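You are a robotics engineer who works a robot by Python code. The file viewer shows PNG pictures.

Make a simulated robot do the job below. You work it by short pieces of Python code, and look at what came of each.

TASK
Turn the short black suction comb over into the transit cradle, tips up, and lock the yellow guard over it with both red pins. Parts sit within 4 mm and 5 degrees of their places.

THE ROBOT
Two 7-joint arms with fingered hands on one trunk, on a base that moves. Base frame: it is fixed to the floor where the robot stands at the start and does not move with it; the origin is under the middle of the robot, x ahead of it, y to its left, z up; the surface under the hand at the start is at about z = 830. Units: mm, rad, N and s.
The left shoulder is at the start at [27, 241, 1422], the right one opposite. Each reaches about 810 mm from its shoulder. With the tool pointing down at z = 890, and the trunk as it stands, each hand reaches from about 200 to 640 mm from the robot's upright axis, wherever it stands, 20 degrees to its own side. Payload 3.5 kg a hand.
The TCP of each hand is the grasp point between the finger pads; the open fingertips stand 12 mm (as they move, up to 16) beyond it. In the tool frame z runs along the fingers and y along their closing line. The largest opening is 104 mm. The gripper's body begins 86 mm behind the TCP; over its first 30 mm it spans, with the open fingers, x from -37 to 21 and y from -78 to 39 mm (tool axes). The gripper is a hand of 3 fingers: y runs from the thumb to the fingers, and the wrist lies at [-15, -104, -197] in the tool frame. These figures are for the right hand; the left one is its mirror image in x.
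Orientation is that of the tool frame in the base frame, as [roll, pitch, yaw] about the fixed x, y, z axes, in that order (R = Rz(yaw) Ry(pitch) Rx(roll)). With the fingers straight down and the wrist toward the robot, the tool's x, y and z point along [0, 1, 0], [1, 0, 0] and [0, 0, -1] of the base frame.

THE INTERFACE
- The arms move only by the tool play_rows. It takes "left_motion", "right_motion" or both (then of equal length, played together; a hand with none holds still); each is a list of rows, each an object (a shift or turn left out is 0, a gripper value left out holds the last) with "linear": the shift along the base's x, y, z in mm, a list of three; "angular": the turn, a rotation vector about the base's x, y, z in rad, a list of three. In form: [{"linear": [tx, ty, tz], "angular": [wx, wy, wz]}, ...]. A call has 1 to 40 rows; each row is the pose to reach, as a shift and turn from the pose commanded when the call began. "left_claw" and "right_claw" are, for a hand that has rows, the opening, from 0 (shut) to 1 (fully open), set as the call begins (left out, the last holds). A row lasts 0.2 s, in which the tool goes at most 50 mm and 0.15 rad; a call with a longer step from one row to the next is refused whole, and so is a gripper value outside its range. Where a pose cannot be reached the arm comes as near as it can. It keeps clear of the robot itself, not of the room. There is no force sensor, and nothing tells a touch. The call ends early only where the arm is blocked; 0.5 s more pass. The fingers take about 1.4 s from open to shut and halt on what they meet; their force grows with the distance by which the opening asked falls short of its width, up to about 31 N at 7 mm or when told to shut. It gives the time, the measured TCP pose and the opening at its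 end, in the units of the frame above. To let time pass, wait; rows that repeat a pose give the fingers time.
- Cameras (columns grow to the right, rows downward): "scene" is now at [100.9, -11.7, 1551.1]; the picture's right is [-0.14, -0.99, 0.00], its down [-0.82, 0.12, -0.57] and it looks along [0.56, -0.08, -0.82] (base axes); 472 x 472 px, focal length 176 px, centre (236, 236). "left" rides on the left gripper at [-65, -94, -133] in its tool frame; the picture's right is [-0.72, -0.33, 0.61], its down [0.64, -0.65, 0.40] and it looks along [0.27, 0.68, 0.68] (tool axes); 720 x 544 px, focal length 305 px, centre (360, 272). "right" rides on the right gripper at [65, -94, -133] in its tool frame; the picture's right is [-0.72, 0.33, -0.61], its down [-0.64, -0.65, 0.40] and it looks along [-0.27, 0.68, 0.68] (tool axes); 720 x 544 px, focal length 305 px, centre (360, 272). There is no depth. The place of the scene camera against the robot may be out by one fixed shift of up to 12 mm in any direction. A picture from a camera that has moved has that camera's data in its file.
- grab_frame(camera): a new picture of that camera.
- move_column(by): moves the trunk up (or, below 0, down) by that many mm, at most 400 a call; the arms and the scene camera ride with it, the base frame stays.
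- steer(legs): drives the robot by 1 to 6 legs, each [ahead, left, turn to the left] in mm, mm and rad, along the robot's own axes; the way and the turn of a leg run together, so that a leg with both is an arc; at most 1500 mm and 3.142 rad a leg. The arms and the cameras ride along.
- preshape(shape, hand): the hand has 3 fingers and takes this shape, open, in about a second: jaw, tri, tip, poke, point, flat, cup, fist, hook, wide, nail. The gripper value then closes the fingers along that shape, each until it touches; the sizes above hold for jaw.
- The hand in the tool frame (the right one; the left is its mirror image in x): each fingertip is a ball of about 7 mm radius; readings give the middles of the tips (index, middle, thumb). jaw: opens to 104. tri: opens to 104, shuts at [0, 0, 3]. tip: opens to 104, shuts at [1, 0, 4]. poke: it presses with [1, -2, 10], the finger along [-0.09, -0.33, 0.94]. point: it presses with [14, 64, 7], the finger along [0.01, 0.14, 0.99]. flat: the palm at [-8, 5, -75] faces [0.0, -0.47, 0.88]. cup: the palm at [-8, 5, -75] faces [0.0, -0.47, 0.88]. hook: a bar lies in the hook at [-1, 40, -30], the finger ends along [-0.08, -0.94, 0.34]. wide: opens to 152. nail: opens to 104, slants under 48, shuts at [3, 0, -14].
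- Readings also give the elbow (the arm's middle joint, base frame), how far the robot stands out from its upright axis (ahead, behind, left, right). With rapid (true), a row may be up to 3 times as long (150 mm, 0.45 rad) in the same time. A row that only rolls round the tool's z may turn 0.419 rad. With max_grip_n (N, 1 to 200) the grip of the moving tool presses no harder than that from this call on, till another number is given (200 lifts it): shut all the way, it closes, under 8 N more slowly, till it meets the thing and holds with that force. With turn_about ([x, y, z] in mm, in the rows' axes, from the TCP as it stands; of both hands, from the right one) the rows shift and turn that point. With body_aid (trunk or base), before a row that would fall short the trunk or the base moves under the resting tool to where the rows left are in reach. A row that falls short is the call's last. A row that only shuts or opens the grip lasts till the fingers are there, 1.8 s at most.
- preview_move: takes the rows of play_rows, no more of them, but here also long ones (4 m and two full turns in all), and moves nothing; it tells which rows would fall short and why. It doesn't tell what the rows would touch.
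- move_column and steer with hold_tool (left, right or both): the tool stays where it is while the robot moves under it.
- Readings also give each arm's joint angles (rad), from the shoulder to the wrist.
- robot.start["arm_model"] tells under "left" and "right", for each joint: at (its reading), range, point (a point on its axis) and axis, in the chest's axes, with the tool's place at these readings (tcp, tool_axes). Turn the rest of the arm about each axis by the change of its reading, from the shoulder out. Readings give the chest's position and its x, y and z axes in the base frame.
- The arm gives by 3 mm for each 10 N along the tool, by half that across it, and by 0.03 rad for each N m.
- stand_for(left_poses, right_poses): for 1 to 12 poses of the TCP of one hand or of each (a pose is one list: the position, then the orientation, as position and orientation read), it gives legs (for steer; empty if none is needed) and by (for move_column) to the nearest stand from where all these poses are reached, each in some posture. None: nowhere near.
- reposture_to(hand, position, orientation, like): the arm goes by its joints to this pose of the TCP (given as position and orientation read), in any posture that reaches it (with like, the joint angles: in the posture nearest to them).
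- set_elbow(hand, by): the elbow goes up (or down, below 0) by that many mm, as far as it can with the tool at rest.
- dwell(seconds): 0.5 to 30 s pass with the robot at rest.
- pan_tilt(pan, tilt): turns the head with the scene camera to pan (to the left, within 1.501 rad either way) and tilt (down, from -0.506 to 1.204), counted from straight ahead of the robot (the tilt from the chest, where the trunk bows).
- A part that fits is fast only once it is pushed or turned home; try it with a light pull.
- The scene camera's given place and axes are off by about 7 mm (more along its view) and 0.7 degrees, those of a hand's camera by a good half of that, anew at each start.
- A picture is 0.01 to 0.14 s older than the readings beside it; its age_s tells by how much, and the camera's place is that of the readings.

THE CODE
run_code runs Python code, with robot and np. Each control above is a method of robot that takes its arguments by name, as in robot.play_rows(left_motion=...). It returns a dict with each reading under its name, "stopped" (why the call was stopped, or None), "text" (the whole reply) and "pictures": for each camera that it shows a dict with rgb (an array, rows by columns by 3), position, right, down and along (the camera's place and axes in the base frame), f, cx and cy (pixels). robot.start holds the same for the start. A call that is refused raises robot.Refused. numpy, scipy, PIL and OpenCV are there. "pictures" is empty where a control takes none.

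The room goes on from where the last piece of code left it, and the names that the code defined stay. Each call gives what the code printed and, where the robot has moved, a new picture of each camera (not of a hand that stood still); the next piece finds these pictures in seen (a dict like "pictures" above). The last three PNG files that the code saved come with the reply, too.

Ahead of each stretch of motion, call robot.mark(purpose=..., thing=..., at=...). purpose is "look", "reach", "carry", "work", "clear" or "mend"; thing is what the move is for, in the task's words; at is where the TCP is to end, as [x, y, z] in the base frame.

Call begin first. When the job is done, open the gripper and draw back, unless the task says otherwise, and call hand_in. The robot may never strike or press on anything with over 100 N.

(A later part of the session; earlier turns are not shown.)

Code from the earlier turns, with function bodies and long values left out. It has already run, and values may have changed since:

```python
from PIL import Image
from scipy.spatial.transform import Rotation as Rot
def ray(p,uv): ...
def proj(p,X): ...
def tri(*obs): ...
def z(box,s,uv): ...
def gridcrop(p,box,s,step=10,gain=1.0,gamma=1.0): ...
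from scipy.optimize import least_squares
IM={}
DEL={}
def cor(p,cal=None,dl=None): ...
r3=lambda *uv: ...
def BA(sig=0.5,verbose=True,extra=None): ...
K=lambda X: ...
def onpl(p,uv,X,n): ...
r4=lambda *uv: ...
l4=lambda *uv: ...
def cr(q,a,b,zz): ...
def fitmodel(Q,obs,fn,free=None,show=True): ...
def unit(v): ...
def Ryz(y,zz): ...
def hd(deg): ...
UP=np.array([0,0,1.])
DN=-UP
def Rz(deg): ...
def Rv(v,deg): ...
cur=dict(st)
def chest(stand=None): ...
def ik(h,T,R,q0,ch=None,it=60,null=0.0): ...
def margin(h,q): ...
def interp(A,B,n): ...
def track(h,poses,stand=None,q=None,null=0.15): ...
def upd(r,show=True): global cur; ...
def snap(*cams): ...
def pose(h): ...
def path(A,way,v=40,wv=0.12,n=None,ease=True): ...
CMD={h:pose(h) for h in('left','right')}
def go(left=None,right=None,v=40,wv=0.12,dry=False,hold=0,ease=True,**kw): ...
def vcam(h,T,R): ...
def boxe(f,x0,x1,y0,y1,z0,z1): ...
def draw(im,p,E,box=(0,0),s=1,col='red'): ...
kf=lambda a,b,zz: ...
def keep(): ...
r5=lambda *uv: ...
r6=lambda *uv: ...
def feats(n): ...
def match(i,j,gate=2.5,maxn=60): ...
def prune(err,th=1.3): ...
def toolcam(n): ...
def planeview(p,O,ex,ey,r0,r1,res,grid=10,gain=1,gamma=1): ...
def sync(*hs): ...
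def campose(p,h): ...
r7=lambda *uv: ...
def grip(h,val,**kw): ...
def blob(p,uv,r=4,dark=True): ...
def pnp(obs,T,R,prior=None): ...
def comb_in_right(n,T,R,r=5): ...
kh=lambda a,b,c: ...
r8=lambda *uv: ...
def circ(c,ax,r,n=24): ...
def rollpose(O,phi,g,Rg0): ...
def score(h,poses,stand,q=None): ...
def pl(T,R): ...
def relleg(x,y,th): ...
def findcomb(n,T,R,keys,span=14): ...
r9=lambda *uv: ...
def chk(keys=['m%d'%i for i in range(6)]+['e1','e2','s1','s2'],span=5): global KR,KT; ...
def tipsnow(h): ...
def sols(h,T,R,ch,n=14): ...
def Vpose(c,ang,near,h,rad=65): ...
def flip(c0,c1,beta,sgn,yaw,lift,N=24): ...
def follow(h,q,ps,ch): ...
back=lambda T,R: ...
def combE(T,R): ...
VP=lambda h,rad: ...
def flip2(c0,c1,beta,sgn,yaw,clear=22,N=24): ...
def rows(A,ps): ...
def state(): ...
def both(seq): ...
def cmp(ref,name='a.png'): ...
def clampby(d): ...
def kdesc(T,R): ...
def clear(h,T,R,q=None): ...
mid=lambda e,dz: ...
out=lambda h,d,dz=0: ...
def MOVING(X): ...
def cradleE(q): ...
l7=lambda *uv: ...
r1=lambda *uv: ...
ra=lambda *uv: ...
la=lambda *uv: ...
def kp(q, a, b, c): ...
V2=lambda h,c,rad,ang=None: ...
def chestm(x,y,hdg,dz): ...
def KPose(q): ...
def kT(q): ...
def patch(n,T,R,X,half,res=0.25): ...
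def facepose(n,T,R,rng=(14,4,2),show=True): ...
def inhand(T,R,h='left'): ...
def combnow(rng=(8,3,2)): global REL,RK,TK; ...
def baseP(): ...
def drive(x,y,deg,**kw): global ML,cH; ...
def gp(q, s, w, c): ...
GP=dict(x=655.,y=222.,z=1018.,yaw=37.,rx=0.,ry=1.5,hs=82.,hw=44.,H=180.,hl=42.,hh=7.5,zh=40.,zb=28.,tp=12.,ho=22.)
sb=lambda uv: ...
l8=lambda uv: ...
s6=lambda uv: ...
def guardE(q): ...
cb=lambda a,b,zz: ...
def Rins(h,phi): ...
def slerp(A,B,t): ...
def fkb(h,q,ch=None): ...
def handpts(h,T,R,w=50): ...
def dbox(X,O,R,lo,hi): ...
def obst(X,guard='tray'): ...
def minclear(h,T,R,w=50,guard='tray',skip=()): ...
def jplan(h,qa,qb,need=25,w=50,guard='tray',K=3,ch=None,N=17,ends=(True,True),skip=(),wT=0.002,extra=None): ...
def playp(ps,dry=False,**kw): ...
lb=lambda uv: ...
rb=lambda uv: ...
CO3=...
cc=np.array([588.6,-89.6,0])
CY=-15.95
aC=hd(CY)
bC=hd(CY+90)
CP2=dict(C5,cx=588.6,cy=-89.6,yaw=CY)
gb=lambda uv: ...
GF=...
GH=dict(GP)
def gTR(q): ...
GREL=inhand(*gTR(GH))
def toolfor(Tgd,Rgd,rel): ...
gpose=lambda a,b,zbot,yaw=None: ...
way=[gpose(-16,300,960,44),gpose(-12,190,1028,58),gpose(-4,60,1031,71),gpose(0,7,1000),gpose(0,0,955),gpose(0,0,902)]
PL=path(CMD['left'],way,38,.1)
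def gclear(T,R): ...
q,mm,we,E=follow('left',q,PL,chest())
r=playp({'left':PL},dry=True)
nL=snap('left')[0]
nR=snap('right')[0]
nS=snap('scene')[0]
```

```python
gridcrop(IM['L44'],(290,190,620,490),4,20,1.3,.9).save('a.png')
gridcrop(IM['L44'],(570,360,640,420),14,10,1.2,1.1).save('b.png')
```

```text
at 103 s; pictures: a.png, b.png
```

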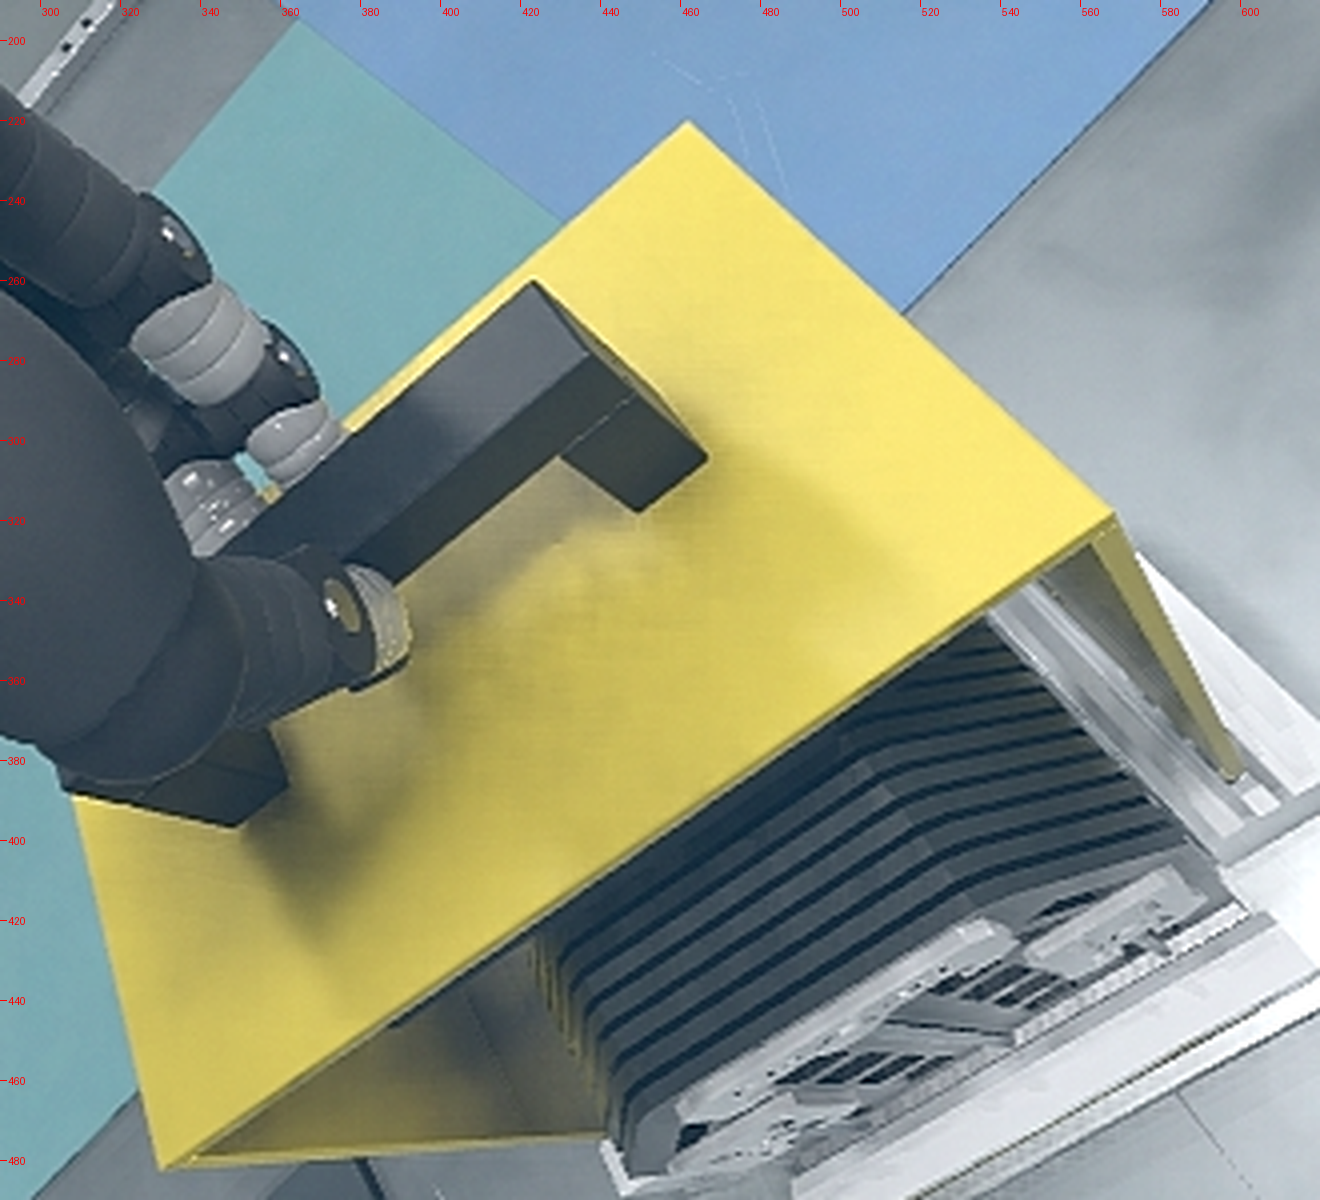

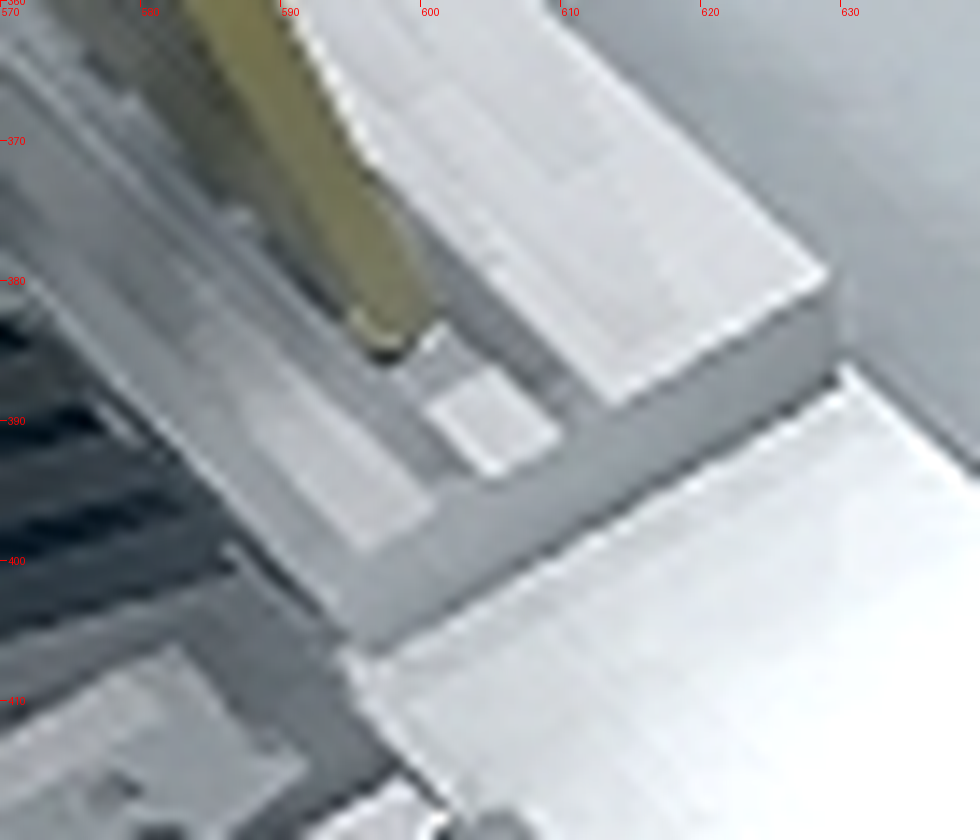

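```python
def anchor(n,obs,sig=(2,2,2,.006,.006,.006)):
    """shift picture n's camera so that the cradle's corners fit"""
    X=[cr(CP2,*eval(e,{},dict(CP2))) for u,e in obs];U=[np.array(u) for u,e in obs]
    f=lambda d:np.concatenate([proj(cor(n,dl=d),x)-u for x,u in zip(X,U)]+[d/np.array(sig)*.5])
    r=least_squares(f,np.zeros(6),loss='soft_l1',f_scale=.5,x_scale=sig);DEL[n]=r.x
    print(n,'shift',r.x[:3],'mrad',r.x[3:]*1000,'err',np.linalg.norm(r.fun[:2*len(X)].reshape(-1,2),axis=1).round(1))
l5=lambda uv:z((420,300),5,uv);l14=lambda uv:z((570,360),14,uv);r4=lambda uv:z((0,240),4,uv);s10_=lambda uv:z((190,165),10,uv)
anchor('L44',[(l14((832,275)),'-sa,-bo,zs'),(l14((617,408)),'-sa,-bo2,zs'),(l14((363,553)),'-sa,-bi-ch,zs'),(l14((437,505)),'-sa,-bi2-1,zs'),(l5((1222,588)),'-pa,-pb,z0'),(l5((289,1097)),'-pa,pb,z0'),(l5((1003,662)),'-ao,-fb,zf'),(l5((372,1003)),'-ao,fb,zf')])
anchor('R44',[(np.array(u),e) for n,u,e in CO3 if n=='R43' and 'z0' not in e or (n=='R43' and 'pa' in e)])
anchor('S31',[(s10_(u),e) for u,e in[((150,930),'-pa,pb,z0'),((765,1066),'-pa,-pb,z0'),((835,640),'sa,-bo,zs'),((797,912),'-sa,-bo,zs'),((170,790),'-sa,bo,zs')]],sig=(2,2,2,.004,.004,.004))
GF=[((688,120),'-hs,-hw,0'),((1113,511),'-hs,hw,0'),((159,1169),'hs,hw,0'),((533,280),'-hl,-hh,zh'),((590,350),'-hl,hh,zh'),((709,458),'-hl,hh,0'),((638,513),'tp-hl,hh,0'),((560,456),'tp-hl,hh,zb'),((234,829),'hl,hh,0'),((289,782),'hl-tp,hh,0')]
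O=[('L44',gb(u),e) for u,e in GF]+[('L44',l14((440,318)),'-hs,hw,-H'),('L44',l14((385,350)),'4-hs,hw,-H'),('R44',r4((991,407)),'-hs,-hw,-H'),('R44',r4((697,814)),'-hs,hw,-H'),('R44',r4((788,523)),'-hs,0,ho-H')]*2+[('S31',s10_(u),e) for u,e in[((243,108),'hs,-hw,0'),((882,197),'-hs,-hw,0'),((843,457),'-hs,hw,0'),((130,340),'hs,hw,0')]]
GH.update(x=cc[0],y=cc[1],z=1082.,yaw=CY+90)
fitmodel(GH,O,gp,['x','y','z','yaw','rx','ry'])
cf=lambda X:Rz(-CY)@(X-cc)
for s in(-80.1,0,80.1): print(s,[cf(gp(GH,s,w,-180.5)) for w in(44.6,0,-44.6)])
print(cf(gp(GH,0,0,0)),cf(pose('left')[0]))
```

```text
L44 shift [-1.5 -4.4  1. ] mrad [-1.3 -2.8  3.7] err [0.2 0.4 0.4 0.4 0.5 0.8 1.1 0.8]
R44 shift [-0.1 -0.6 -0.2] mrad [0.1 1.6 0.1] err [0.1 0.2 0.6 0.5 0.4 0.2 0.2 0.4 0.3 0.7 0.  0.2 0.7]
S31 shift [-1.1 -0.2  0.6] mrad [-0.5  1.3 -0.2] err [0.2 0.4 0.2 0.4 0.8]
{'x': 587.0, 'y': -90.5, 'z': 1081.2, 'yaw': 74.3, 'rx': 0.5, 'ry': -0.1, 'hs': 82.1, 'hw': 44.6, 'H': 180.5, 'hl': 49.0, 'hh': 7.3, 'zh': 40.4, 'zb': 26.5, 'tp': 12.4, 'ho': 22.1}
rms 1.38 [('L44', 'hl,hh,0', np.float64(3.0)), ('L44', 'hs,hw,0', np.float64(2.8)), ('L44', 'hl-tp,hh,0', np.float64(2.1)), ('R44', '-hs,-hw,-H', np.float64(1.9)), ('R44', '-hs,-hw,-H', np.float64(1.9)), ('L44', '-hs,-hw,0', np.float64(1.6))]
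-80.1 [array([-47. , -81.2, 900.9]), array([ -2.4, -81. , 900.6]), array([ 42.2, -80.8, 900.2])]
0 [array([-47.4,  -1.1, 901.1]), array([ -2.8,  -0.9, 900.7]), array([ 41.8,  -0.7, 900.4])]
80.1 [array([-47.7,  79. , 901.3]), array([ -3.1,  79.2, 900.9]), array([ 41.5,  79.4, 900.5])]
[  -1.3   -1.3 1081.2] [  -1.9    0.1 1117.5]
at 103 s; pictures: none, as the robot has not moved
```

```python
def rep(G): print('  ',[cf(gp(G,s,0,-180.5)) for s in(-80.1,80.1)],'top',cf(gp(G,0,0,0)),'yaw %.2f'%(G['yaw']-CY-90))
for cam,free in(('L44',['x','y','z','yaw','rx','ry']),('R44',['x','y','z']),('S31',['x','y','z','yaw'])):
    G=dict(GH);fitmodel(G,[o for o in O if o[0]==cam],gp,free,show=cam=='L44');print(cam);rep(G)
d44=DEL['L44'].copy();DEL['L44']=np.zeros(6)
G=dict(GH);fitmodel(G,[o for o in O if o[0]=='L44'],gp,['x','y','z','yaw','rx','ry'],show=False);print('L44 unanchored');rep(G)
G=dict(GH);fitmodel(G,O,gp,['x','y','z','yaw','rx','ry']);rep(G)
DEL['L44']=d44
```

```text
{'x': 586.0, 'y': -90.4, 'z': 1083.9, 'yaw': 74.1, 'rx': 0.1, 'ry': -0.2, 'hs': 82.1, 'hw': 44.6, 'H': 180.5, 'hl': 49.0, 'hh': 7.3, 'zh': 40.4, 'zb': 26.5, 'tp': 12.4, 'ho': 22.1}
rms 0.76 [('L44', '-hl,hh,zh', np.float64(1.4)), ('L44', 'tp-hl,hh,zb', np.float64(1.2)), ('L44', 'hl,hh,0', np.float64(1.1)), ('L44', '-hl,-hh,zh', np.float64(1.0)), ('L44', 'tp-hl,hh,0', np.float64(0.9)), ('L44', '-hl,hh,0', np.float64(0.7))]
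L44
   [array([ -2.7, -81. , 903.1]), array([ -2.7,  79.2, 903.6])] top [  -2.3   -1.5 1083.9] yaw 0.01
R44
   [array([ -3.5, -85.2, 902.3]), array([ -4.1,  75. , 902.7])] top [  -2.3   -5.5 1083. ] yaw 0.23
S31
   [array([ -3.1, -79. , 901.2]), array([ -3.9,  81.2, 901.6])] top [  -2.     0.7 1081.9] yaw 0.31
L44 unanchored
   [array([ -3.7, -76.6, 901.8]), array([ -3.1,  83.6, 902.4])] top [  -2.4    2.8 1082.6] yaw -0.20
{'x': 588.1, 'y': -86.5, 'z': 1080.0, 'yaw': 74.0, 'rx': 0.3, 'ry': 0.0, 'hs': 82.1, 'hw': 44.6, 'H': 180.5, 'hl': 49.0, 'hh': 7.3, 'zh': 40.4, 'zb': 26.5, 'tp': 12.4, 'ho': 22.1}
rms 2.09 [('R44', '-hs,-hw,-H', np.float64(3.9)), ('R44', '-hs,-hw,-H', np.float64(3.9)), ('L44', 'hs,hw,0', np.float64(3.5)), ('L44', 'hl,hh,0', np.float64(3.4)), ('R44', '-hs,0,ho-H', np.float64(2.7)), ('R44', '-hs,0,ho-H', np.float64(2.7))]
   [array([ -2.5, -77.4, 899.6]), array([ -2.3,  82.8, 899.5])] top [  -1.3    2.8 1080. ] yaw -0.08
at 103 s; pictures: none, as the robot has not moved
```

```python
T0,R0=CMD['left'];d=3.0*aC+0.5*bC
ps=[(T0+d*f+[0,0,-dz],R0) for f,dz in((.7,2),(1,6),(1,11),(1,17),(1,25),(1,35),(1,45),(1,52),(1,56),(1,58.5))]
robot.mark(purpose='carry',thing='yellow guard',at=[float(x) for x in ps[-1][0]])
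playp({'left':ps})
print(cur['left_fingertips'])
nL=snap('left')[0];nR=snap('right')[0];nS=snap('scene')[0]
gridcrop(IM[nL],(290,190,700,544),3.4,20,1.3,.9).save('a.png')
gridcrop(IM[nR],(0,180,330,544),3.4,20,1.3,.9).save('b.png')
```

```text
t 105.6 stopped None []
  left [592.2, -90.3, 1063.7] [3.128, -0.008, 1.276] w 9.3 q [1.939, 0.12, -1.799, 1.78, 1.126, -1.169, 1.433]
  right [540.2, -310.8, 945.1] [3.14, -1.132, 1.289] w 50.6 q [0.836, 1.562, -1.67, 2.096, 1.567, 0.476, 0.85]
  left off [-0.   1.4  5.4] mrad [ 2.2 -1.5 -2.1]
[[-5.5, 9.4, 3.3], [9.6, 9.9, 3.0], [0.5, -15.2, 2.7]]
['L45']
['R45']
['S32']
at 106 s; pictures: scene, left, a.png, b.png
```

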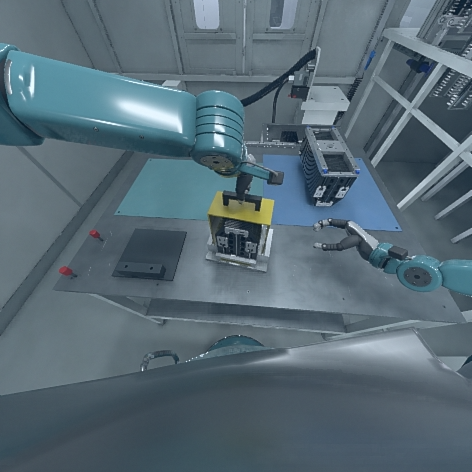

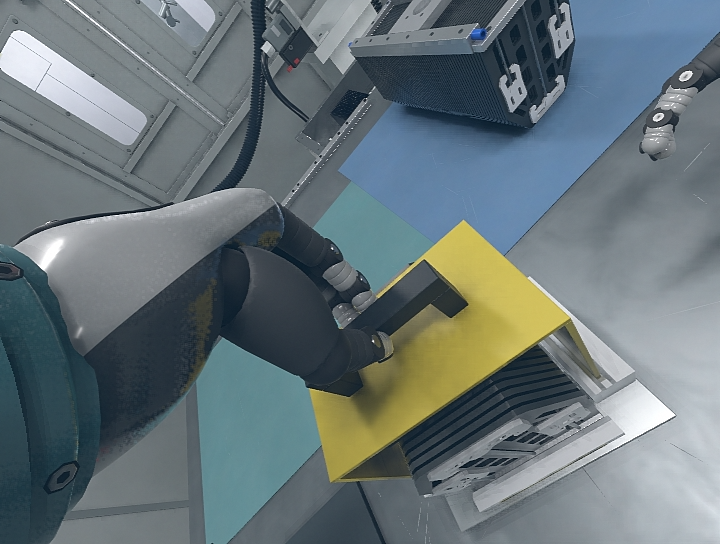

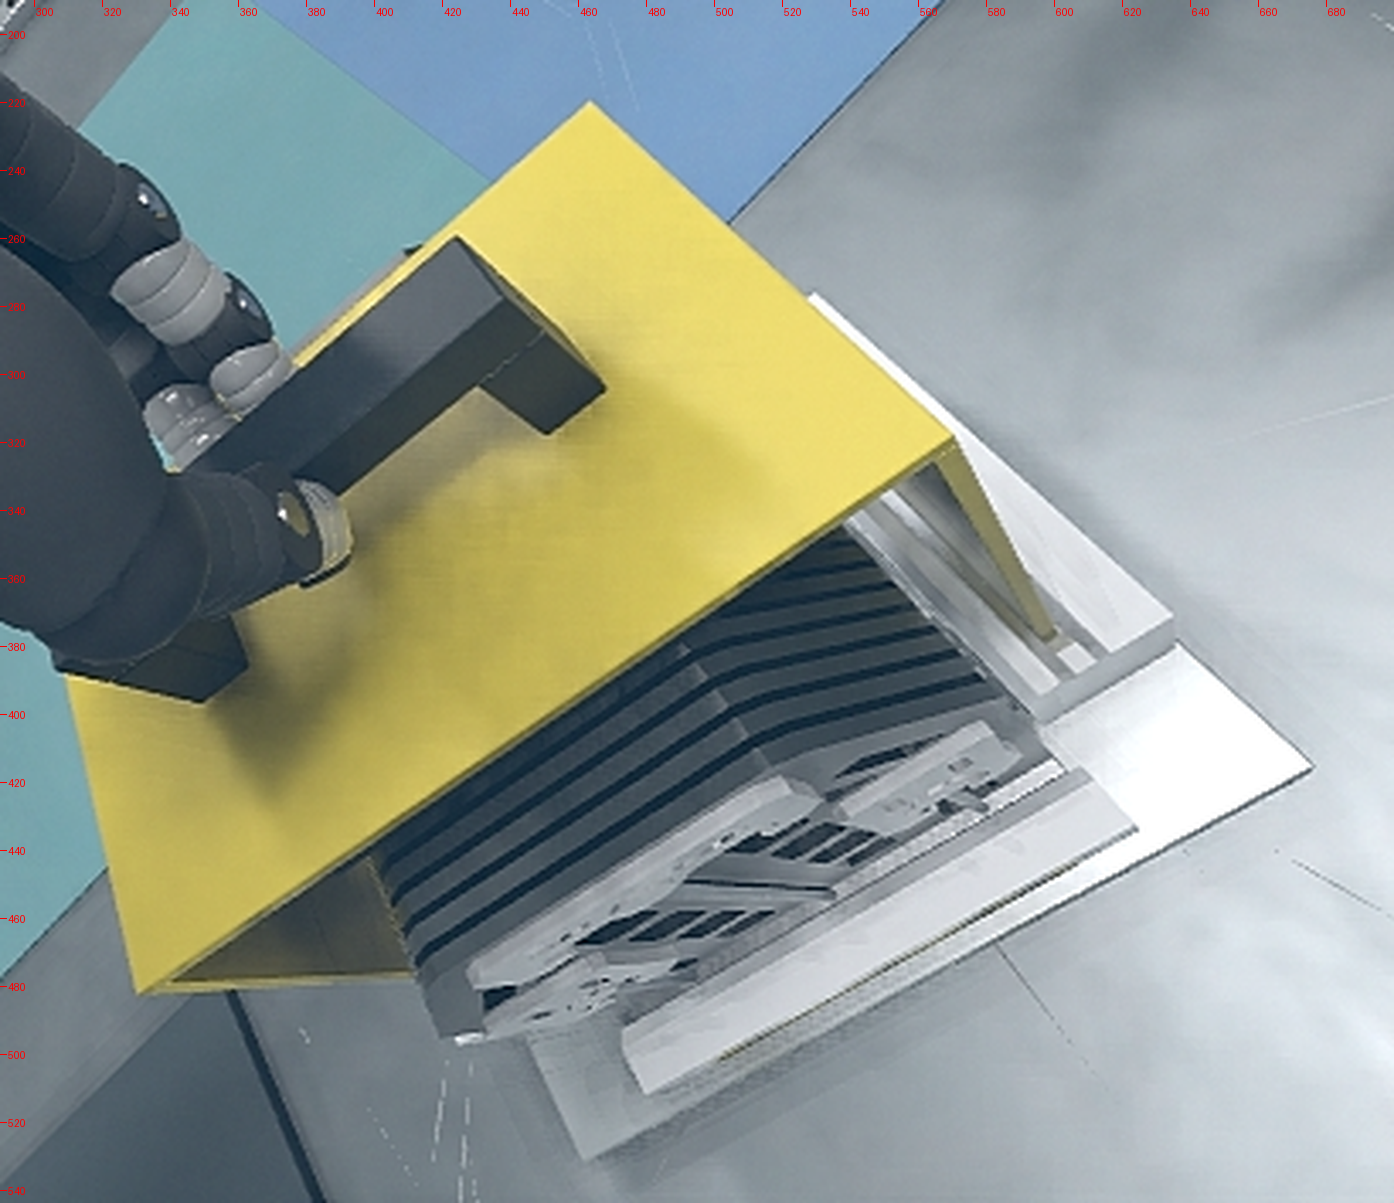

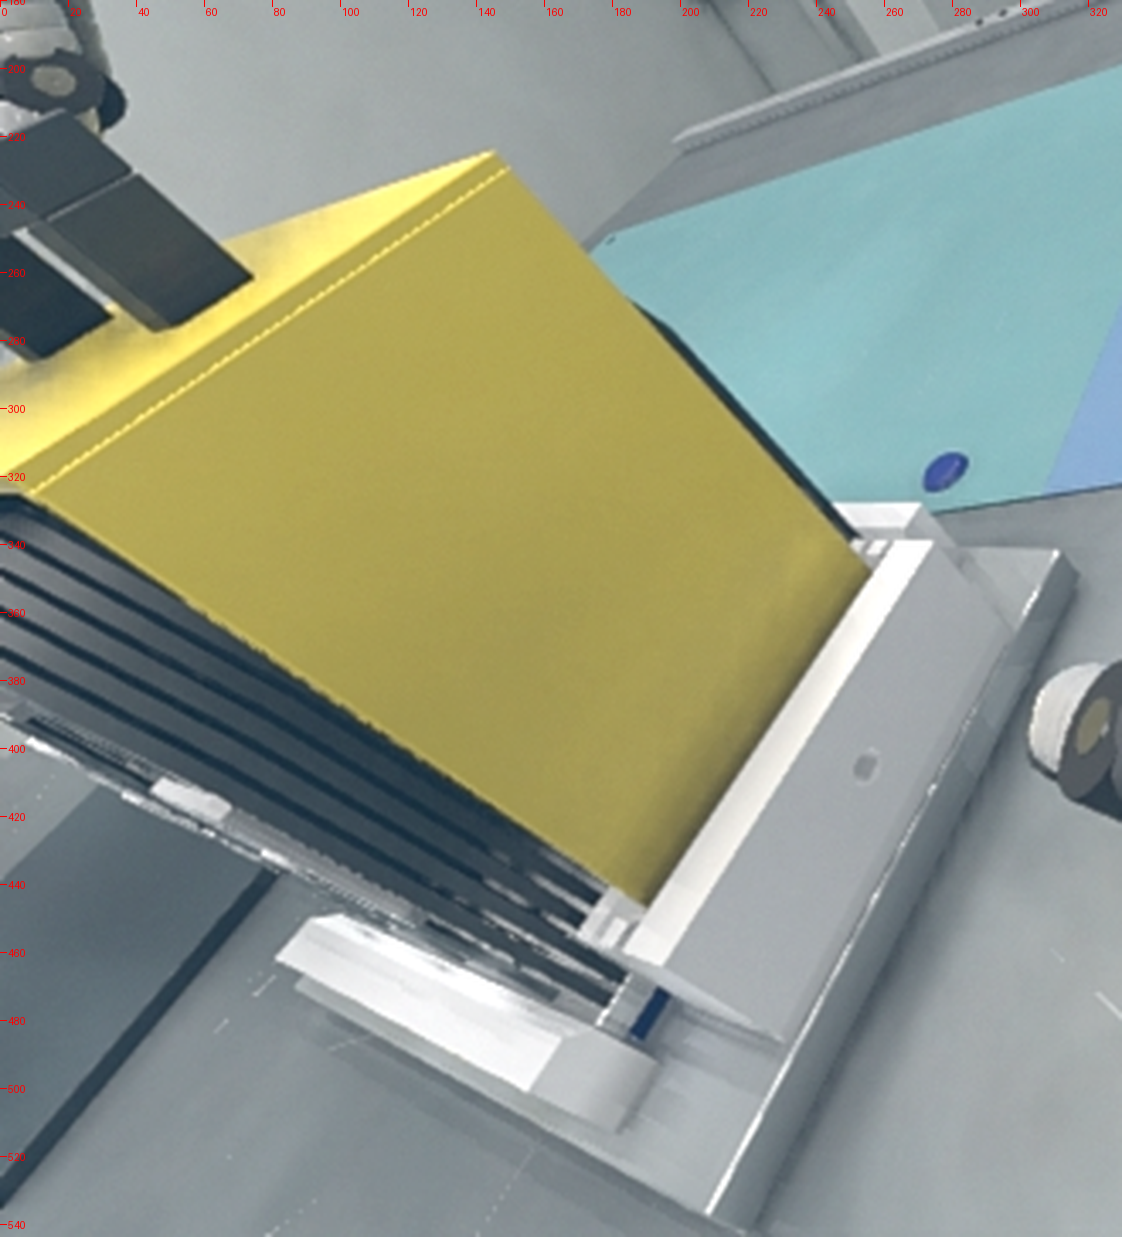

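```python
anchor('R45',[(np.array(u),e) for n,u,e in CO3 if n=='R43' and 'z0' not in e or (n=='R43' and 'pa' in e)])
def onb(n,uv,b):
    o,d=ray(cor(n),uv);t=(b-(o-cc)@bC)/(d@bC);return cf(o+t*d)
r34=lambda uv:z((0,180),3.4,uv)
print('top far',onb('R45',r34((493,151)),-82.3),'plate underside far',onb('R45',r34((508,168)),-82.3),'underside near',onb('R45',r34((29,493)),-82.3))
print('edges',onb('R45',r34((873,572)),-82.3),onb('R45',r34((648,903)),-82.3))
print('wall hole',onb('R45',r34((868,767)),-102.1),onb('R43',z((60,310),5,(971,482)),-102.1))
for b in(-82,-83,-84): print(b,'R44 bottom',onb('R44',r4((991,407)),b),onb('R44',r4((697,814)),b),'hole',onb('R44',r4((788,523)),b))
planeview(cor('R44'),cb(0,-83,0),aC,UP,(-20,20),(900,945),0.05,5,1.3).save('a.png')
planeview(cor('R45'),cb(0,-102.1,0),aC,UP,(-20,20),(845,892),0.05,5,1.3).save('b.png')
```

```text
R45 shift [ 1.2 -1.5 -0. ] mrad [-1.1  1.8 -1.4] err [0.1 0.2 0.6 0.4 0.5 0.2 0.2 0.4 0.2 0.7 0.  0.2 0.7]
top far [  48.   -82.3 1026.5] plate underside far [  47.8  -82.3 1022.2] underside near [ -42.2  -82.3 1023.9]
edges [ 45.9 -82.3 885.6] [-43.5 -82.3 886.6]
wall hole [   0.5 -102.1  868.1] [  -0.5 -102.1  869.5]
-82 R44 bottom [ 44. -82. 898.] [-47.5 -82.  899.4] hole [ -1.9 -82.  921.2]
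-83 R44 bottom [ 43.5 -83.  898.7] [-47.6 -83.  900.1] hole [ -2.2 -83.  921.8]
-84 R44 bottom [ 43.  -84.  899.4] [-47.7 -84.  900.8] hole [ -2.5 -84.  922.4]
at 106 s; pictures: a.png, b.png
```

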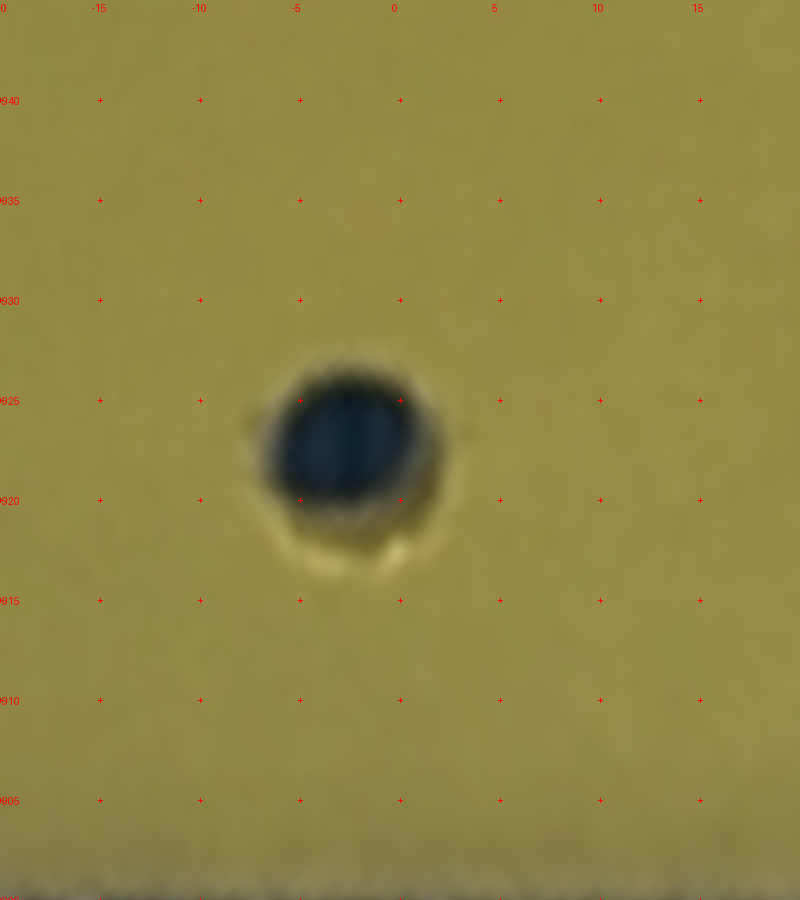

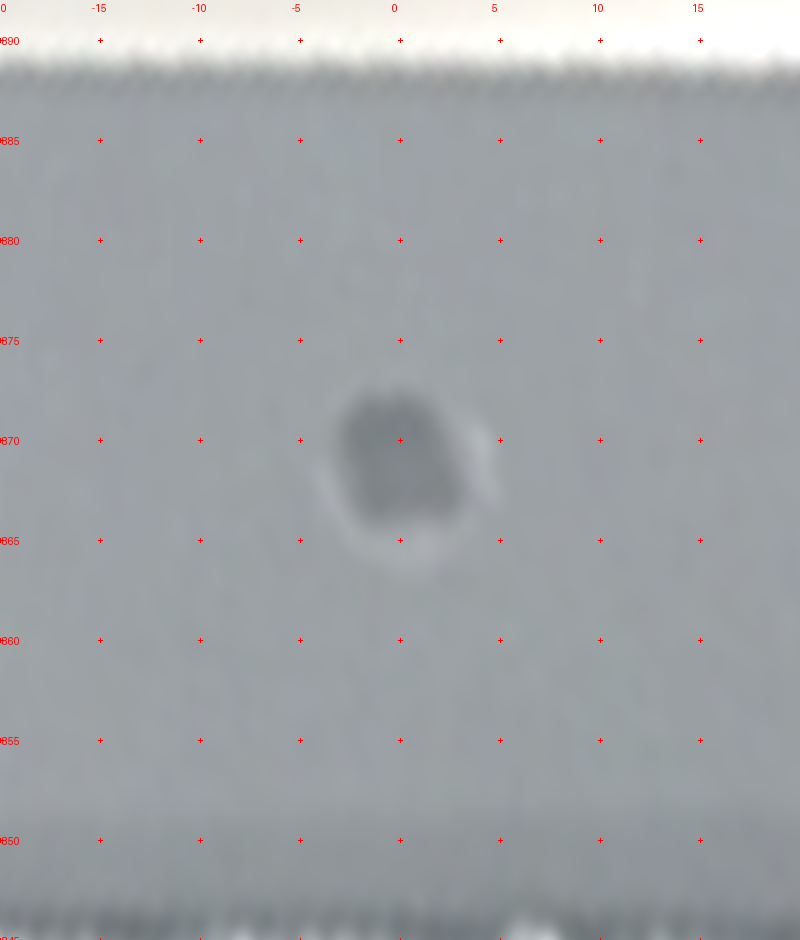

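```python
P0={'near':np.array([502,445,875.]),'far':np.array([635,410,875.])}
def redblob(n,X,r=14):
    c=cor(n)
    if (X-c['position'])@c['along']<50: return None
    uv=proj(c,X);a=IM[n]['rgb'].astype(float);H,W=a.shape[:2]
    if not(3<uv[0]<W-3 and 3<uv[1]<H-3): return None
    x0,y0=max(0,int(uv[0])-r),max(0,int(uv[1])-r);w=a[y0:int(uv[1])+r,x0:int(uv[0])+r]
    red=w[...,0]-(w[...,1]+w[...,2])/2;m=np.clip((red-0)/max(red.max()*.6,1),0,1)
    if red.max()<25: return None
    yy,xx=np.mgrid[:m.shape[0],:m.shape[1]];return np.array([x0+(xx*m).sum()/m.sum()+.5,y0+(yy*m).sum()/m.sum()+.5]),m.sum()
for k,X in P0.items():
    ob_=[(n,redblob(n,X)) for n in IM];ob_=[(n,b) for n,b in ob_ if b is not None]
    print(k,[(n,b[0].round(1).tolist(),round(b[1])) for n,b in ob_])
    print(tri(*[(cor(n),b[0]) for n,b in ob_]))
gridcrop(IM['S32'],(45,215,125,295),14,10,1.3,.8).save('a.png')
```

```text
near [('S0', [115.3, 261.4], 33), ('L0', [368.8, 457.9], 280), ('S1', [91.0, 297.4], 46), ('S2', [90.9, 297.5], 47), ('S3', [90.9, 297.5], 48), ('S4', [90.9, 297.5], 47), ('S5', [90.8, 297.6], 48), ('S6', [90.9, 297.5], 47), ('R15', [275.5, 393.3], 68), ('R16', [112.9, 530.4], 107), ('R17', [88.0, 512.0], 118), ('R18', [92.2, 506.8], 119), ('R19', [87.6, 508.7], 121), ('R20', [87.6, 508.6], 122), ('R21', [82.8, 512.5], 124), ('R22', [82.8, 512.5], 124), ('R23', [87.1, 515.5], 123), ('R24', [87.1, 515.5], 123), ('R25', [83.4, 518.0], 127), ('R26', [83.4, 518.0], 127), ('R29', [325.0, 176.0], 43), ('R30', [325.0, 176.0], 43), ('R31', [336.4, 186.9], 40), ('R32', [323.5, 190.0], 40), ('R33', [315.6, 317.9], 54), ('S27', [63.8, 271.2], 84), ('S28', [64.3, 271.0], 85), ('S29', [64.3, 271.0], 85), ('S30', [64.7, 271.0], 83), ('S31', [64.0, 270.9], 84), ('S32', [65.3, 270.9], 80)]
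(array([498.7, 449.5, 876.9]), [0.1, 0.3, 0.3, 0.4, 0.3, 0.3, 0.2, 0.2, 0.1, 0.9, 0.2, 0.7, 0.7, 0.7, 0.3, 0.3, 0.6, 0.6, 1.7, 1.7, 0.9, 0.7, 0.3, 0.7, 0.7, 0.8, 0.8, 0.8, 0.7, 0.3, 0.7])
far [('S0', [129.6, 234.3], 28), ('S1', [106.8, 263.3], 35), ('L1', [353.5, 471.8], 243), ('S2', [106.8, 263.3], 33), ('L2', [353.8, 472.1], 250), ('S3', [106.7, 263.4], 33), ('L3', [353.8, 472.1], 247), ('S4', [106.7, 263.4], 34), ('L4', [353.8, 472.1], 248), ('S5', [106.6, 263.6], 35), ('L5', [353.8, 472.3], 253), ('S6', [106.7, 263.4], 35), ('L6', [353.9, 472.0], 247), ('R15', [304.1, 355.8], 734), ('R16', [152.3, 475.6], 762), ('R27', [42.5, 284.3], 681), ('R28', [42.3, 285.1], 692), ('R29', [303.9, 209.0], 343), ('R30', [304.0, 208.4], 322), ('R31', [320.0, 220.2], 86), ('R32', [302.4, 221.8], 310), ('R33', [338.7, 287.9], 548), ('R34', [302.9, 255.0], 4), ('S27', [93.3, 233.6], 57), ('S28', [93.7, 233.6], 58), ('S29', [93.6, 233.6], 58), ('S30', [94.0, 233.5], 55), ('S31', [93.4, 233.4], 56), ('S32', [94.3, 233.6], 52)]
(array([636. , 413.2, 883.2]), [1.0, 0.7, 2.7, 0.8, 3.7, 0.9, 3.7, 0.9, 3.9, 1.1, 1.8, 0.9, 3.3, 2.2, 2.7, 3.2, 4.2, 3.3, 3.7, 8.4, 3.1, 2.8, 18.5, 1.0, 1.1, 1.1, 1.0, 1.4, 0.9])
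at 106 s; pictures: a.png
```

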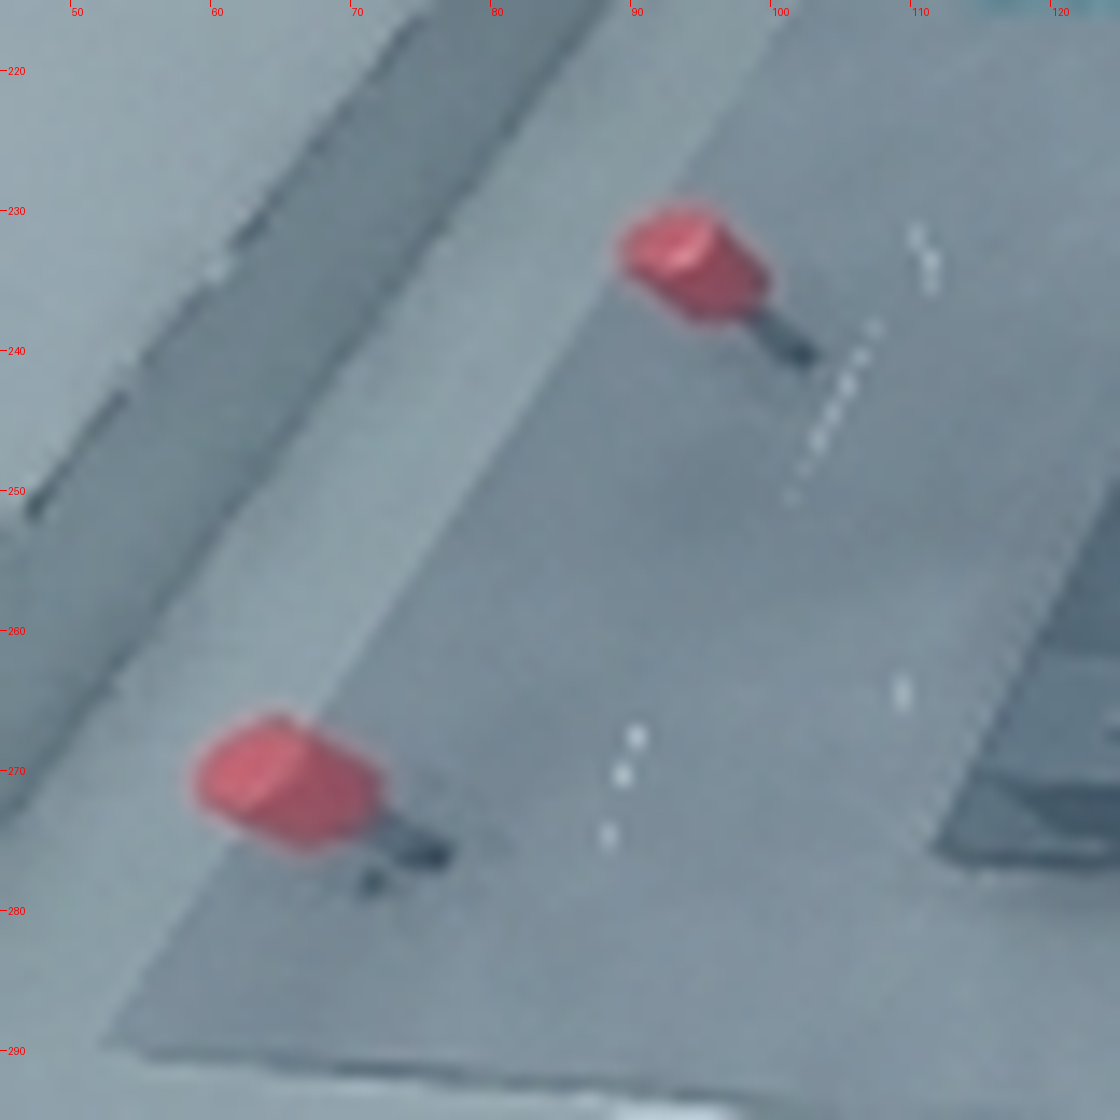

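```python
PN=np.array([498.7,449.5,876.9])
ob_=[(n,redblob(n,P0['far'])) for n in('S0','S1','S3','S5','L2','L4','L6','S27','S29','S32')]
PF,e=tri(*[(cor(n),b[0]) for n,b in ob_]);print(PF,e)
def facing(n,X,r0=(-25,25),r1=(820,900),res=0.08):
    c=cor(n);d=X-c['position'];d[2]=0;d=unit(d);ex=np.cross(d,UP)
    return planeview(c,np.r_[X[:2],0],ex,UP,r0,r1,res,10,1.4,.85)
W=Image.new('RGB',(1875,1000))
for i,(n,X) in enumerate((('L0',PN),('R26',PN),('L4',PF))): W.paste(facing(n,X),(625*i,0))
W.save('a.png')
for n in('L0','R26','L4'):
    d=PN-cor(n)['position'];print(n,cor(n)['position'],np.degrees(np.arcsin(-unit(d)[2])))
```

```text
[633.8 415.6 880.2] [0.1, 0.3, 0.1, 0.1, 1.7, 1.8, 1.3, 0.9, 0.8, 0.6]
L0 [ 370.   153.3 1321. ] 53.971765601089345
R26 [ 369.  -824.  1012.7] 6.056287265855655
L4 [ 482.5  100.6 1320.4] 51.77334492241339
at 106 s; pictures: a.png
```

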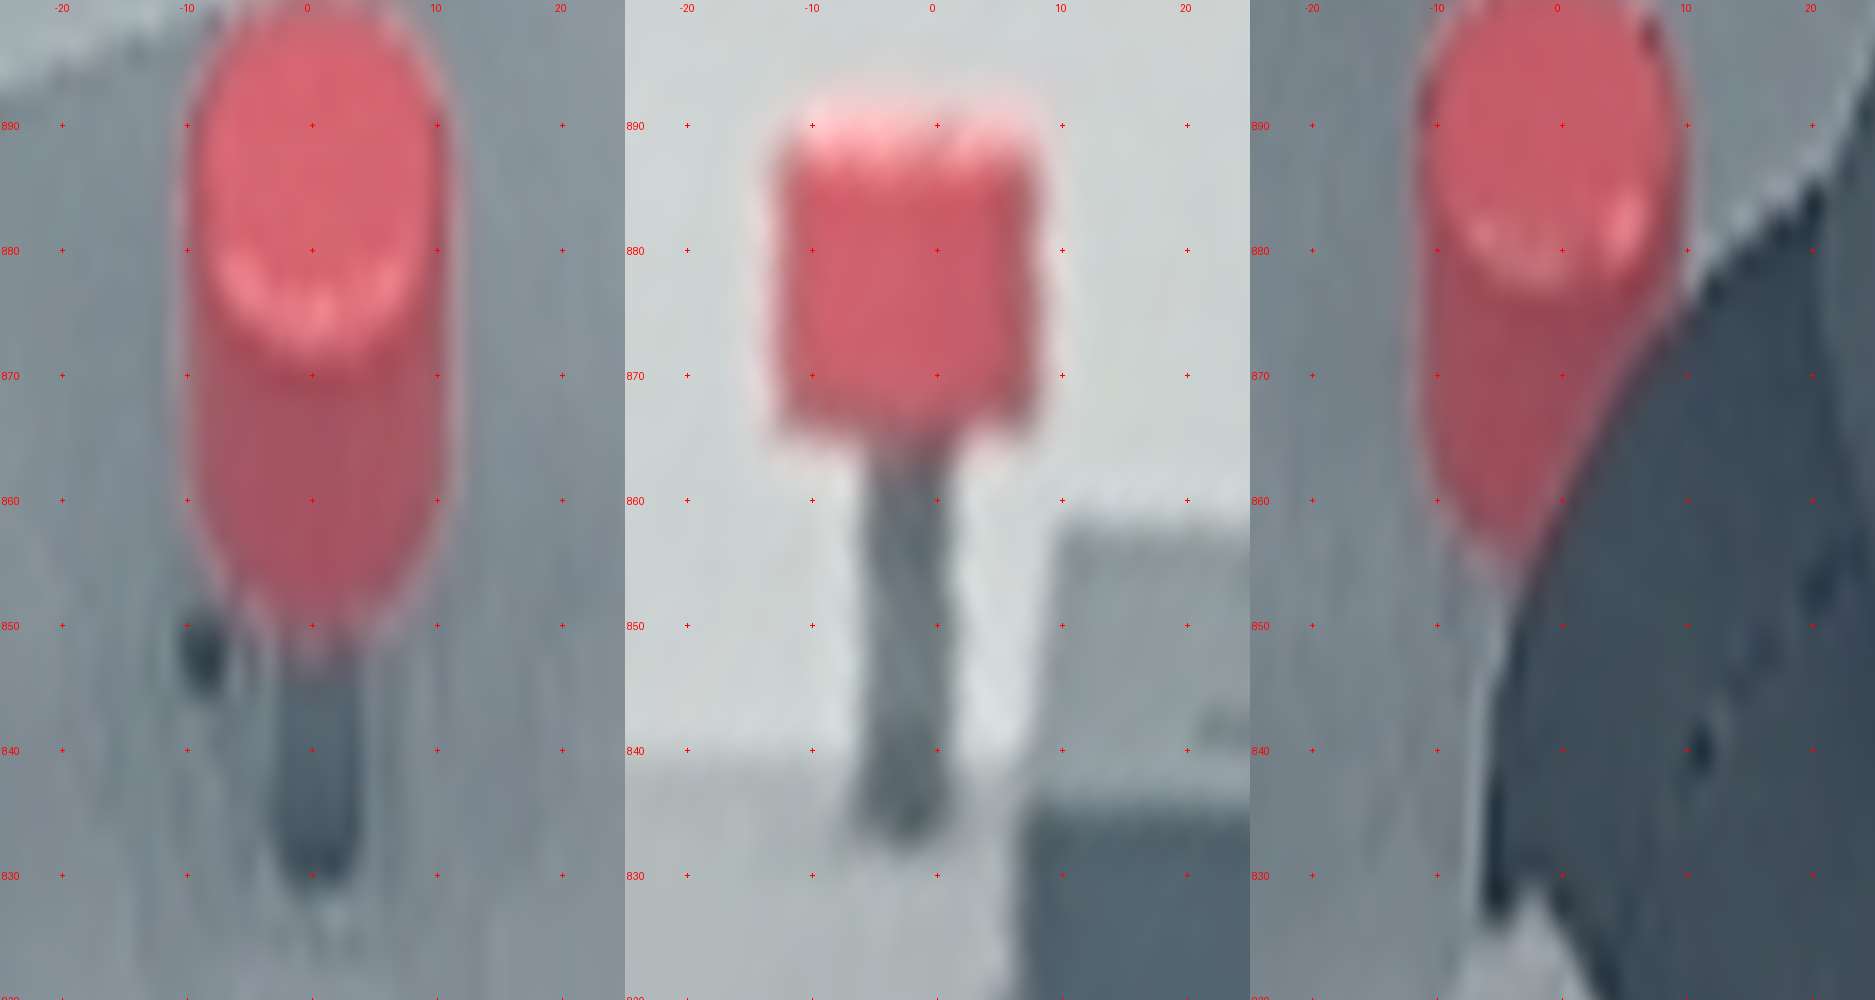

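```python
PHI=22
def Rpick(h,ydeg,phi=PHI):
    y=hd(ydeg);e=np.cross(UP,y)*(1 if h=='left' else -1)
    return Ryz(y,DN*np.cos(np.radians(phi))+e*np.sin(np.radians(phi)))
def pintool(h,phi=PHI):
    m=1 if h=='right' else -1;s,c=np.sin(np.radians(phi)),np.cos(np.radians(phi))
    d=np.array([m*s,0,c]);e=np.array([m*c,0,-s])
    return d*16.3-3.2*e+np.array([0,.3,0]),d   # middle of the knob's lower face, and the way the shaft points
def pickpose(h,P,ydeg,dz=0):
    R=Rpick(h,ydeg);k,d=pintool(h);return np.array([P[0],P[1],864+dz])-R@k,R
def inspose(h,out,up=0,da=0,pin=None):
    """out: the knob's face from the wall"""
    s=1 if h=='left' else -1;k,d=pin or pintool(h);R=Rins(h,PHI)
    ax=np.cross(R@d,-s*bC);R=Rot.from_rotvec(ax).as_matrix()@R
    return cb(da,s*(102.1+out),868.4+up)-R@k,R
print(pickpose('left',PF,-50)[1]@pintool('left')[1],Rins('left',PHI)@pintool('left')[1],Rins('right',PHI)@pintool('right')[1],pickpose('right',PN,50)[1]@pintool('right')[1])
T0,R0=CMD['left']
for yd in(-20,-35,-50,-65):
    q=np.array(cur['left_joint angles']);A=(T0,R0);print('y',yd)
    for nm,B in(('up',(T0+[0,0,60],R0)),('pre',pickpose('left',PF,yd,55)),('pick',pickpose('left',PF,yd)),('lift',pickpose('left',PF,yd,50)),('preins',inspose('left',48,10)),('home',inspose('left',0))):
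        q,mm,we,E=follow('left',q,interp(A,B,14),chest());A=B
        print('  ',nm,B[0],np.round(q,2).tolist(),'m %.2f e %.1f'%(mm,we),E[-1],minclear('left',*B,w=22,guard='on'))
```

```text
[-0. -0. -1.] [-0.3 -1.   0. ] [0.3 1.  0. ] [-0.  0. -1.]
y -20
   up [ 592.2  -91.7 1118.3] [1.92, 0.14, -1.6, 1.75, 1.18, -1.33, 1.31] m 0.52 e 0.0 [ 450.3  229.  1317.7] (41, 'handle', 2)
   pre [632.4 412.7 935.3] [1.34, 1.22, -1.55, 1.7, 0.88, -0.71, 0.24] m 0.44 e 0.0 [ 257.7  472.8 1202.8] (91, 'table', 0)
   pick [632.4 412.7 880.3] [1.01, 1.15, -1.28, 1.6, 0.76, -0.66, 0.22] m 0.82 e 0.0 [ 258.6  462.7 1159.5] (36, 'table', 0)
   lift [632.4 412.7 930.3] [1.0, 1.19, -1.13, 1.69, 0.85, -0.8, 0.12] m 0.82 e 0.0 [ 249.3  468.6 1169.1] (86, 'table', 0)
   preins [634.   70.5 881.6] [0.66, 0.42, -0.64, 1.05, 1.99, -0.95, -0.26] m 0.83 e 0.0 [ 318.1  312.6 1017.7] (32, 'table', 1)
   home [620.8  24.3 871.6] [0.54, 0.29, -0.47, 1.14, 1.73, -0.96, -0.18] m 0.69 e 0.0 [301.8 275.  991.1] (2, 'cradle', 0)
y -35
   up [ 592.2  -91.7 1118.3] [1.92, 0.14, -1.6, 1.75, 1.18, -1.33, 1.31] m 0.52 e 0.0 [ 450.3  229.  1317.7] (41, 'handle', 2)
   pre [631.7 413.2 935.3] [1.33, 1.25, -1.54, 1.63, 1.26, -0.57, -0.32] m 0.44 e 0.0 [ 249.   476.  1204.8] (91, 'table', 0)
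   pick [631.7 413.2 880.3] [1.01, 1.17, -1.27, 1.53, 1.17, -0.52, -0.36] m 0.89 e 0.0 [ 252.   466.3 1163.8] (36, 'table', 0)
   lift [631.7 413.2 930.3] [0.98, 1.22, -1.1, 1.62, 1.2, -0.67, -0.39] m 0.89 e 0.0 [ 241.4  472.1 1172.9] (86, 'table', 0)
   preins [634.   70.5 881.6] [0.66, 0.42, -0.63, 1.05, 1.98, -0.96, -0.26] m 0.82 e 0.0 [ 317.9  312.  1017.2] (32, 'table', 1)
   home [620.8  24.3 871.6] [0.54, 0.29, -0.47, 1.14, 1.73, -0.96, -0.18] m 0.69 e 0.0 [301.8 274.8 991. ] (2, 'cradle', 0)
y -50
   up [ 592.2  -91.7 1118.3] [1.92, 0.14, -1.6, 1.75, 1.18, -1.33, 1.31] m 0.52 e 0.0 [ 450.3  229.  1317.7] (41, 'handle', 2)
   pre [631.1 413.8 935.3] [1.28, 1.24, -1.46, 1.51, 1.74, -0.6, -1.0] m 0.44 e 0.0 [ 249.6  475.1 1200. ] (91, 'table', 0)
   pick [631.1 413.8 880.3] [0.93, 1.15, -1.13, 1.4, 1.66, -0.59, -1.08] m 1.01 e 0.0 [ 251.8  463.4 1154.4] (36, 'table', 0)
   lift [631.1 413.8 930.3] [0.89, 1.19, -0.94, 1.5, 1.57, -0.74, -0.98] m 1.02 e 0.0 [ 241.9  468.8 1161.6] (86, 'table', 0)
   preins [634.   70.5 881.6] [0.64, 0.41, -0.59, 1.05, 1.94, -0.98, -0.25] m 0.81 e 0.0 [ 316.7  308.5 1014.6] (32, 'table', 1)
   home [620.8  24.3 871.6] [0.54, 0.28, -0.47, 1.14, 1.72, -0.97, -0.18] m 0.68 e 0.0 [301.6 274.1 990.7] (2, 'cradle', 0)
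y -65
   up [ 592.2  -91.7 1118.3] [1.92, 0.14, -1.6, 1.75, 1.18, -1.33, 1.31] m 0.52 e 0.0 [ 450.3  229.  1317.7] (41, 'handle', 2)
   pre [630.8 414.6 935.3] [1.19, 1.19, -1.31, 1.34, 2.02, -0.8, -1.5] m 0.46 e 0.0 [ 260.3  469.3 1187.9] (91, 'table', 0)
   pick [630.8 414.6 880.3] [0.81, 1.05, -0.86, 1.23, 1.82, -0.87, -1.56] m 0.86 e 0.0 [ 261.2  450.5 1129.5] (36, 'table', 0)
   lift [630.8 414.6 930.3] [0.77, 1.06, -0.64, 1.33, 1.69, -1.02, -1.43] m 0.99 e 0.0 [ 254.4  454.  1131.6] (86, 'table', 0)
   preins [634.   70.5 881.6] [0.62, 0.38, -0.52, 1.05, 1.87, -1.01, -0.24] m 0.78 e 0.0 [ 314.8  301.3 1009.7] (32, 'table', 1)
   home [620.8  24.3 871.6] [0.54, 0.28, -0.46, 1.14, 1.71, -0.98, -0.17] m 0.68 e 0.0 [301.3 272.6 990. ] (2, 'cradle', 0)
at 106 s; pictures: none, as the robot has not moved
```

```python
T0,R0=CMD['left']
robot.mark(purpose='clear',thing='yellow guard',at=[float(x) for x in T0+[0,0,42]])
playp({'left':[(T0+[0,0,d],R0) for d in(3,5,6,20,42)]},left_claw=0.24)
sync('left');T0,R0=CMD['left']
YL=-25;pre=pickpose('left',PF,YL,50)
way=[(T0+60*bC+[0,0,18],slerp(R0,pre[1],.1)),(np.array([622,150,1090.]),slerp(R0,pre[1],.45)),(np.array([631,370,985.]),slerp(R0,pre[1],.95)),pre]
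PL=path(CMD['left'],way,46,.14);print(len(PL),[minclear('left',*p,w=37,guard='on')[0] for p in PL])
robot.mark(purpose='reach',thing='red pin',at=[float(x) for x in pickpose('left',PF,YL)[0]])
playp({'left':PL})
```

```text
t 107.6 stopped None []
  left [591.7, -89.9, 1099.4] [3.132, -0.01, 1.276] w 37.6 q [2.005, 0.131, -1.751, 1.766, 1.222, -1.197, 1.375]
  right [539.5, -310.8, 944.5] [-3.136, -1.131, 1.283] w 50.6 q [0.836, 1.562, -1.669, 2.098, 1.567, 0.475, 0.848]
  left off [-0.5  1.8 -0.9] mrad [ 5.3  1.7 -2. ]
14 [32, 44, 63, 92, 118, 152, 186, 197, 181, 166, 155, 125, 100, 86]
t 110.9 stopped None []
  left [632.6, 413.5, 930.6] [-3.14, -0.377, 1.131] w 37.6 q [1.77, 1.19, -2.114, 1.665, 0.998, -0.496, 0.229]
  right [539.3, -310.8, 944.4] [-3.136, -1.131, 1.283] w 50.6 q [0.838, 1.569, -1.667, 2.105, 1.571, 0.473, 0.846]
  left off [0.4 0.6 0.3] mrad [-5.7  4.3 -2.9]
at 111 s; pictures: scene, left
```

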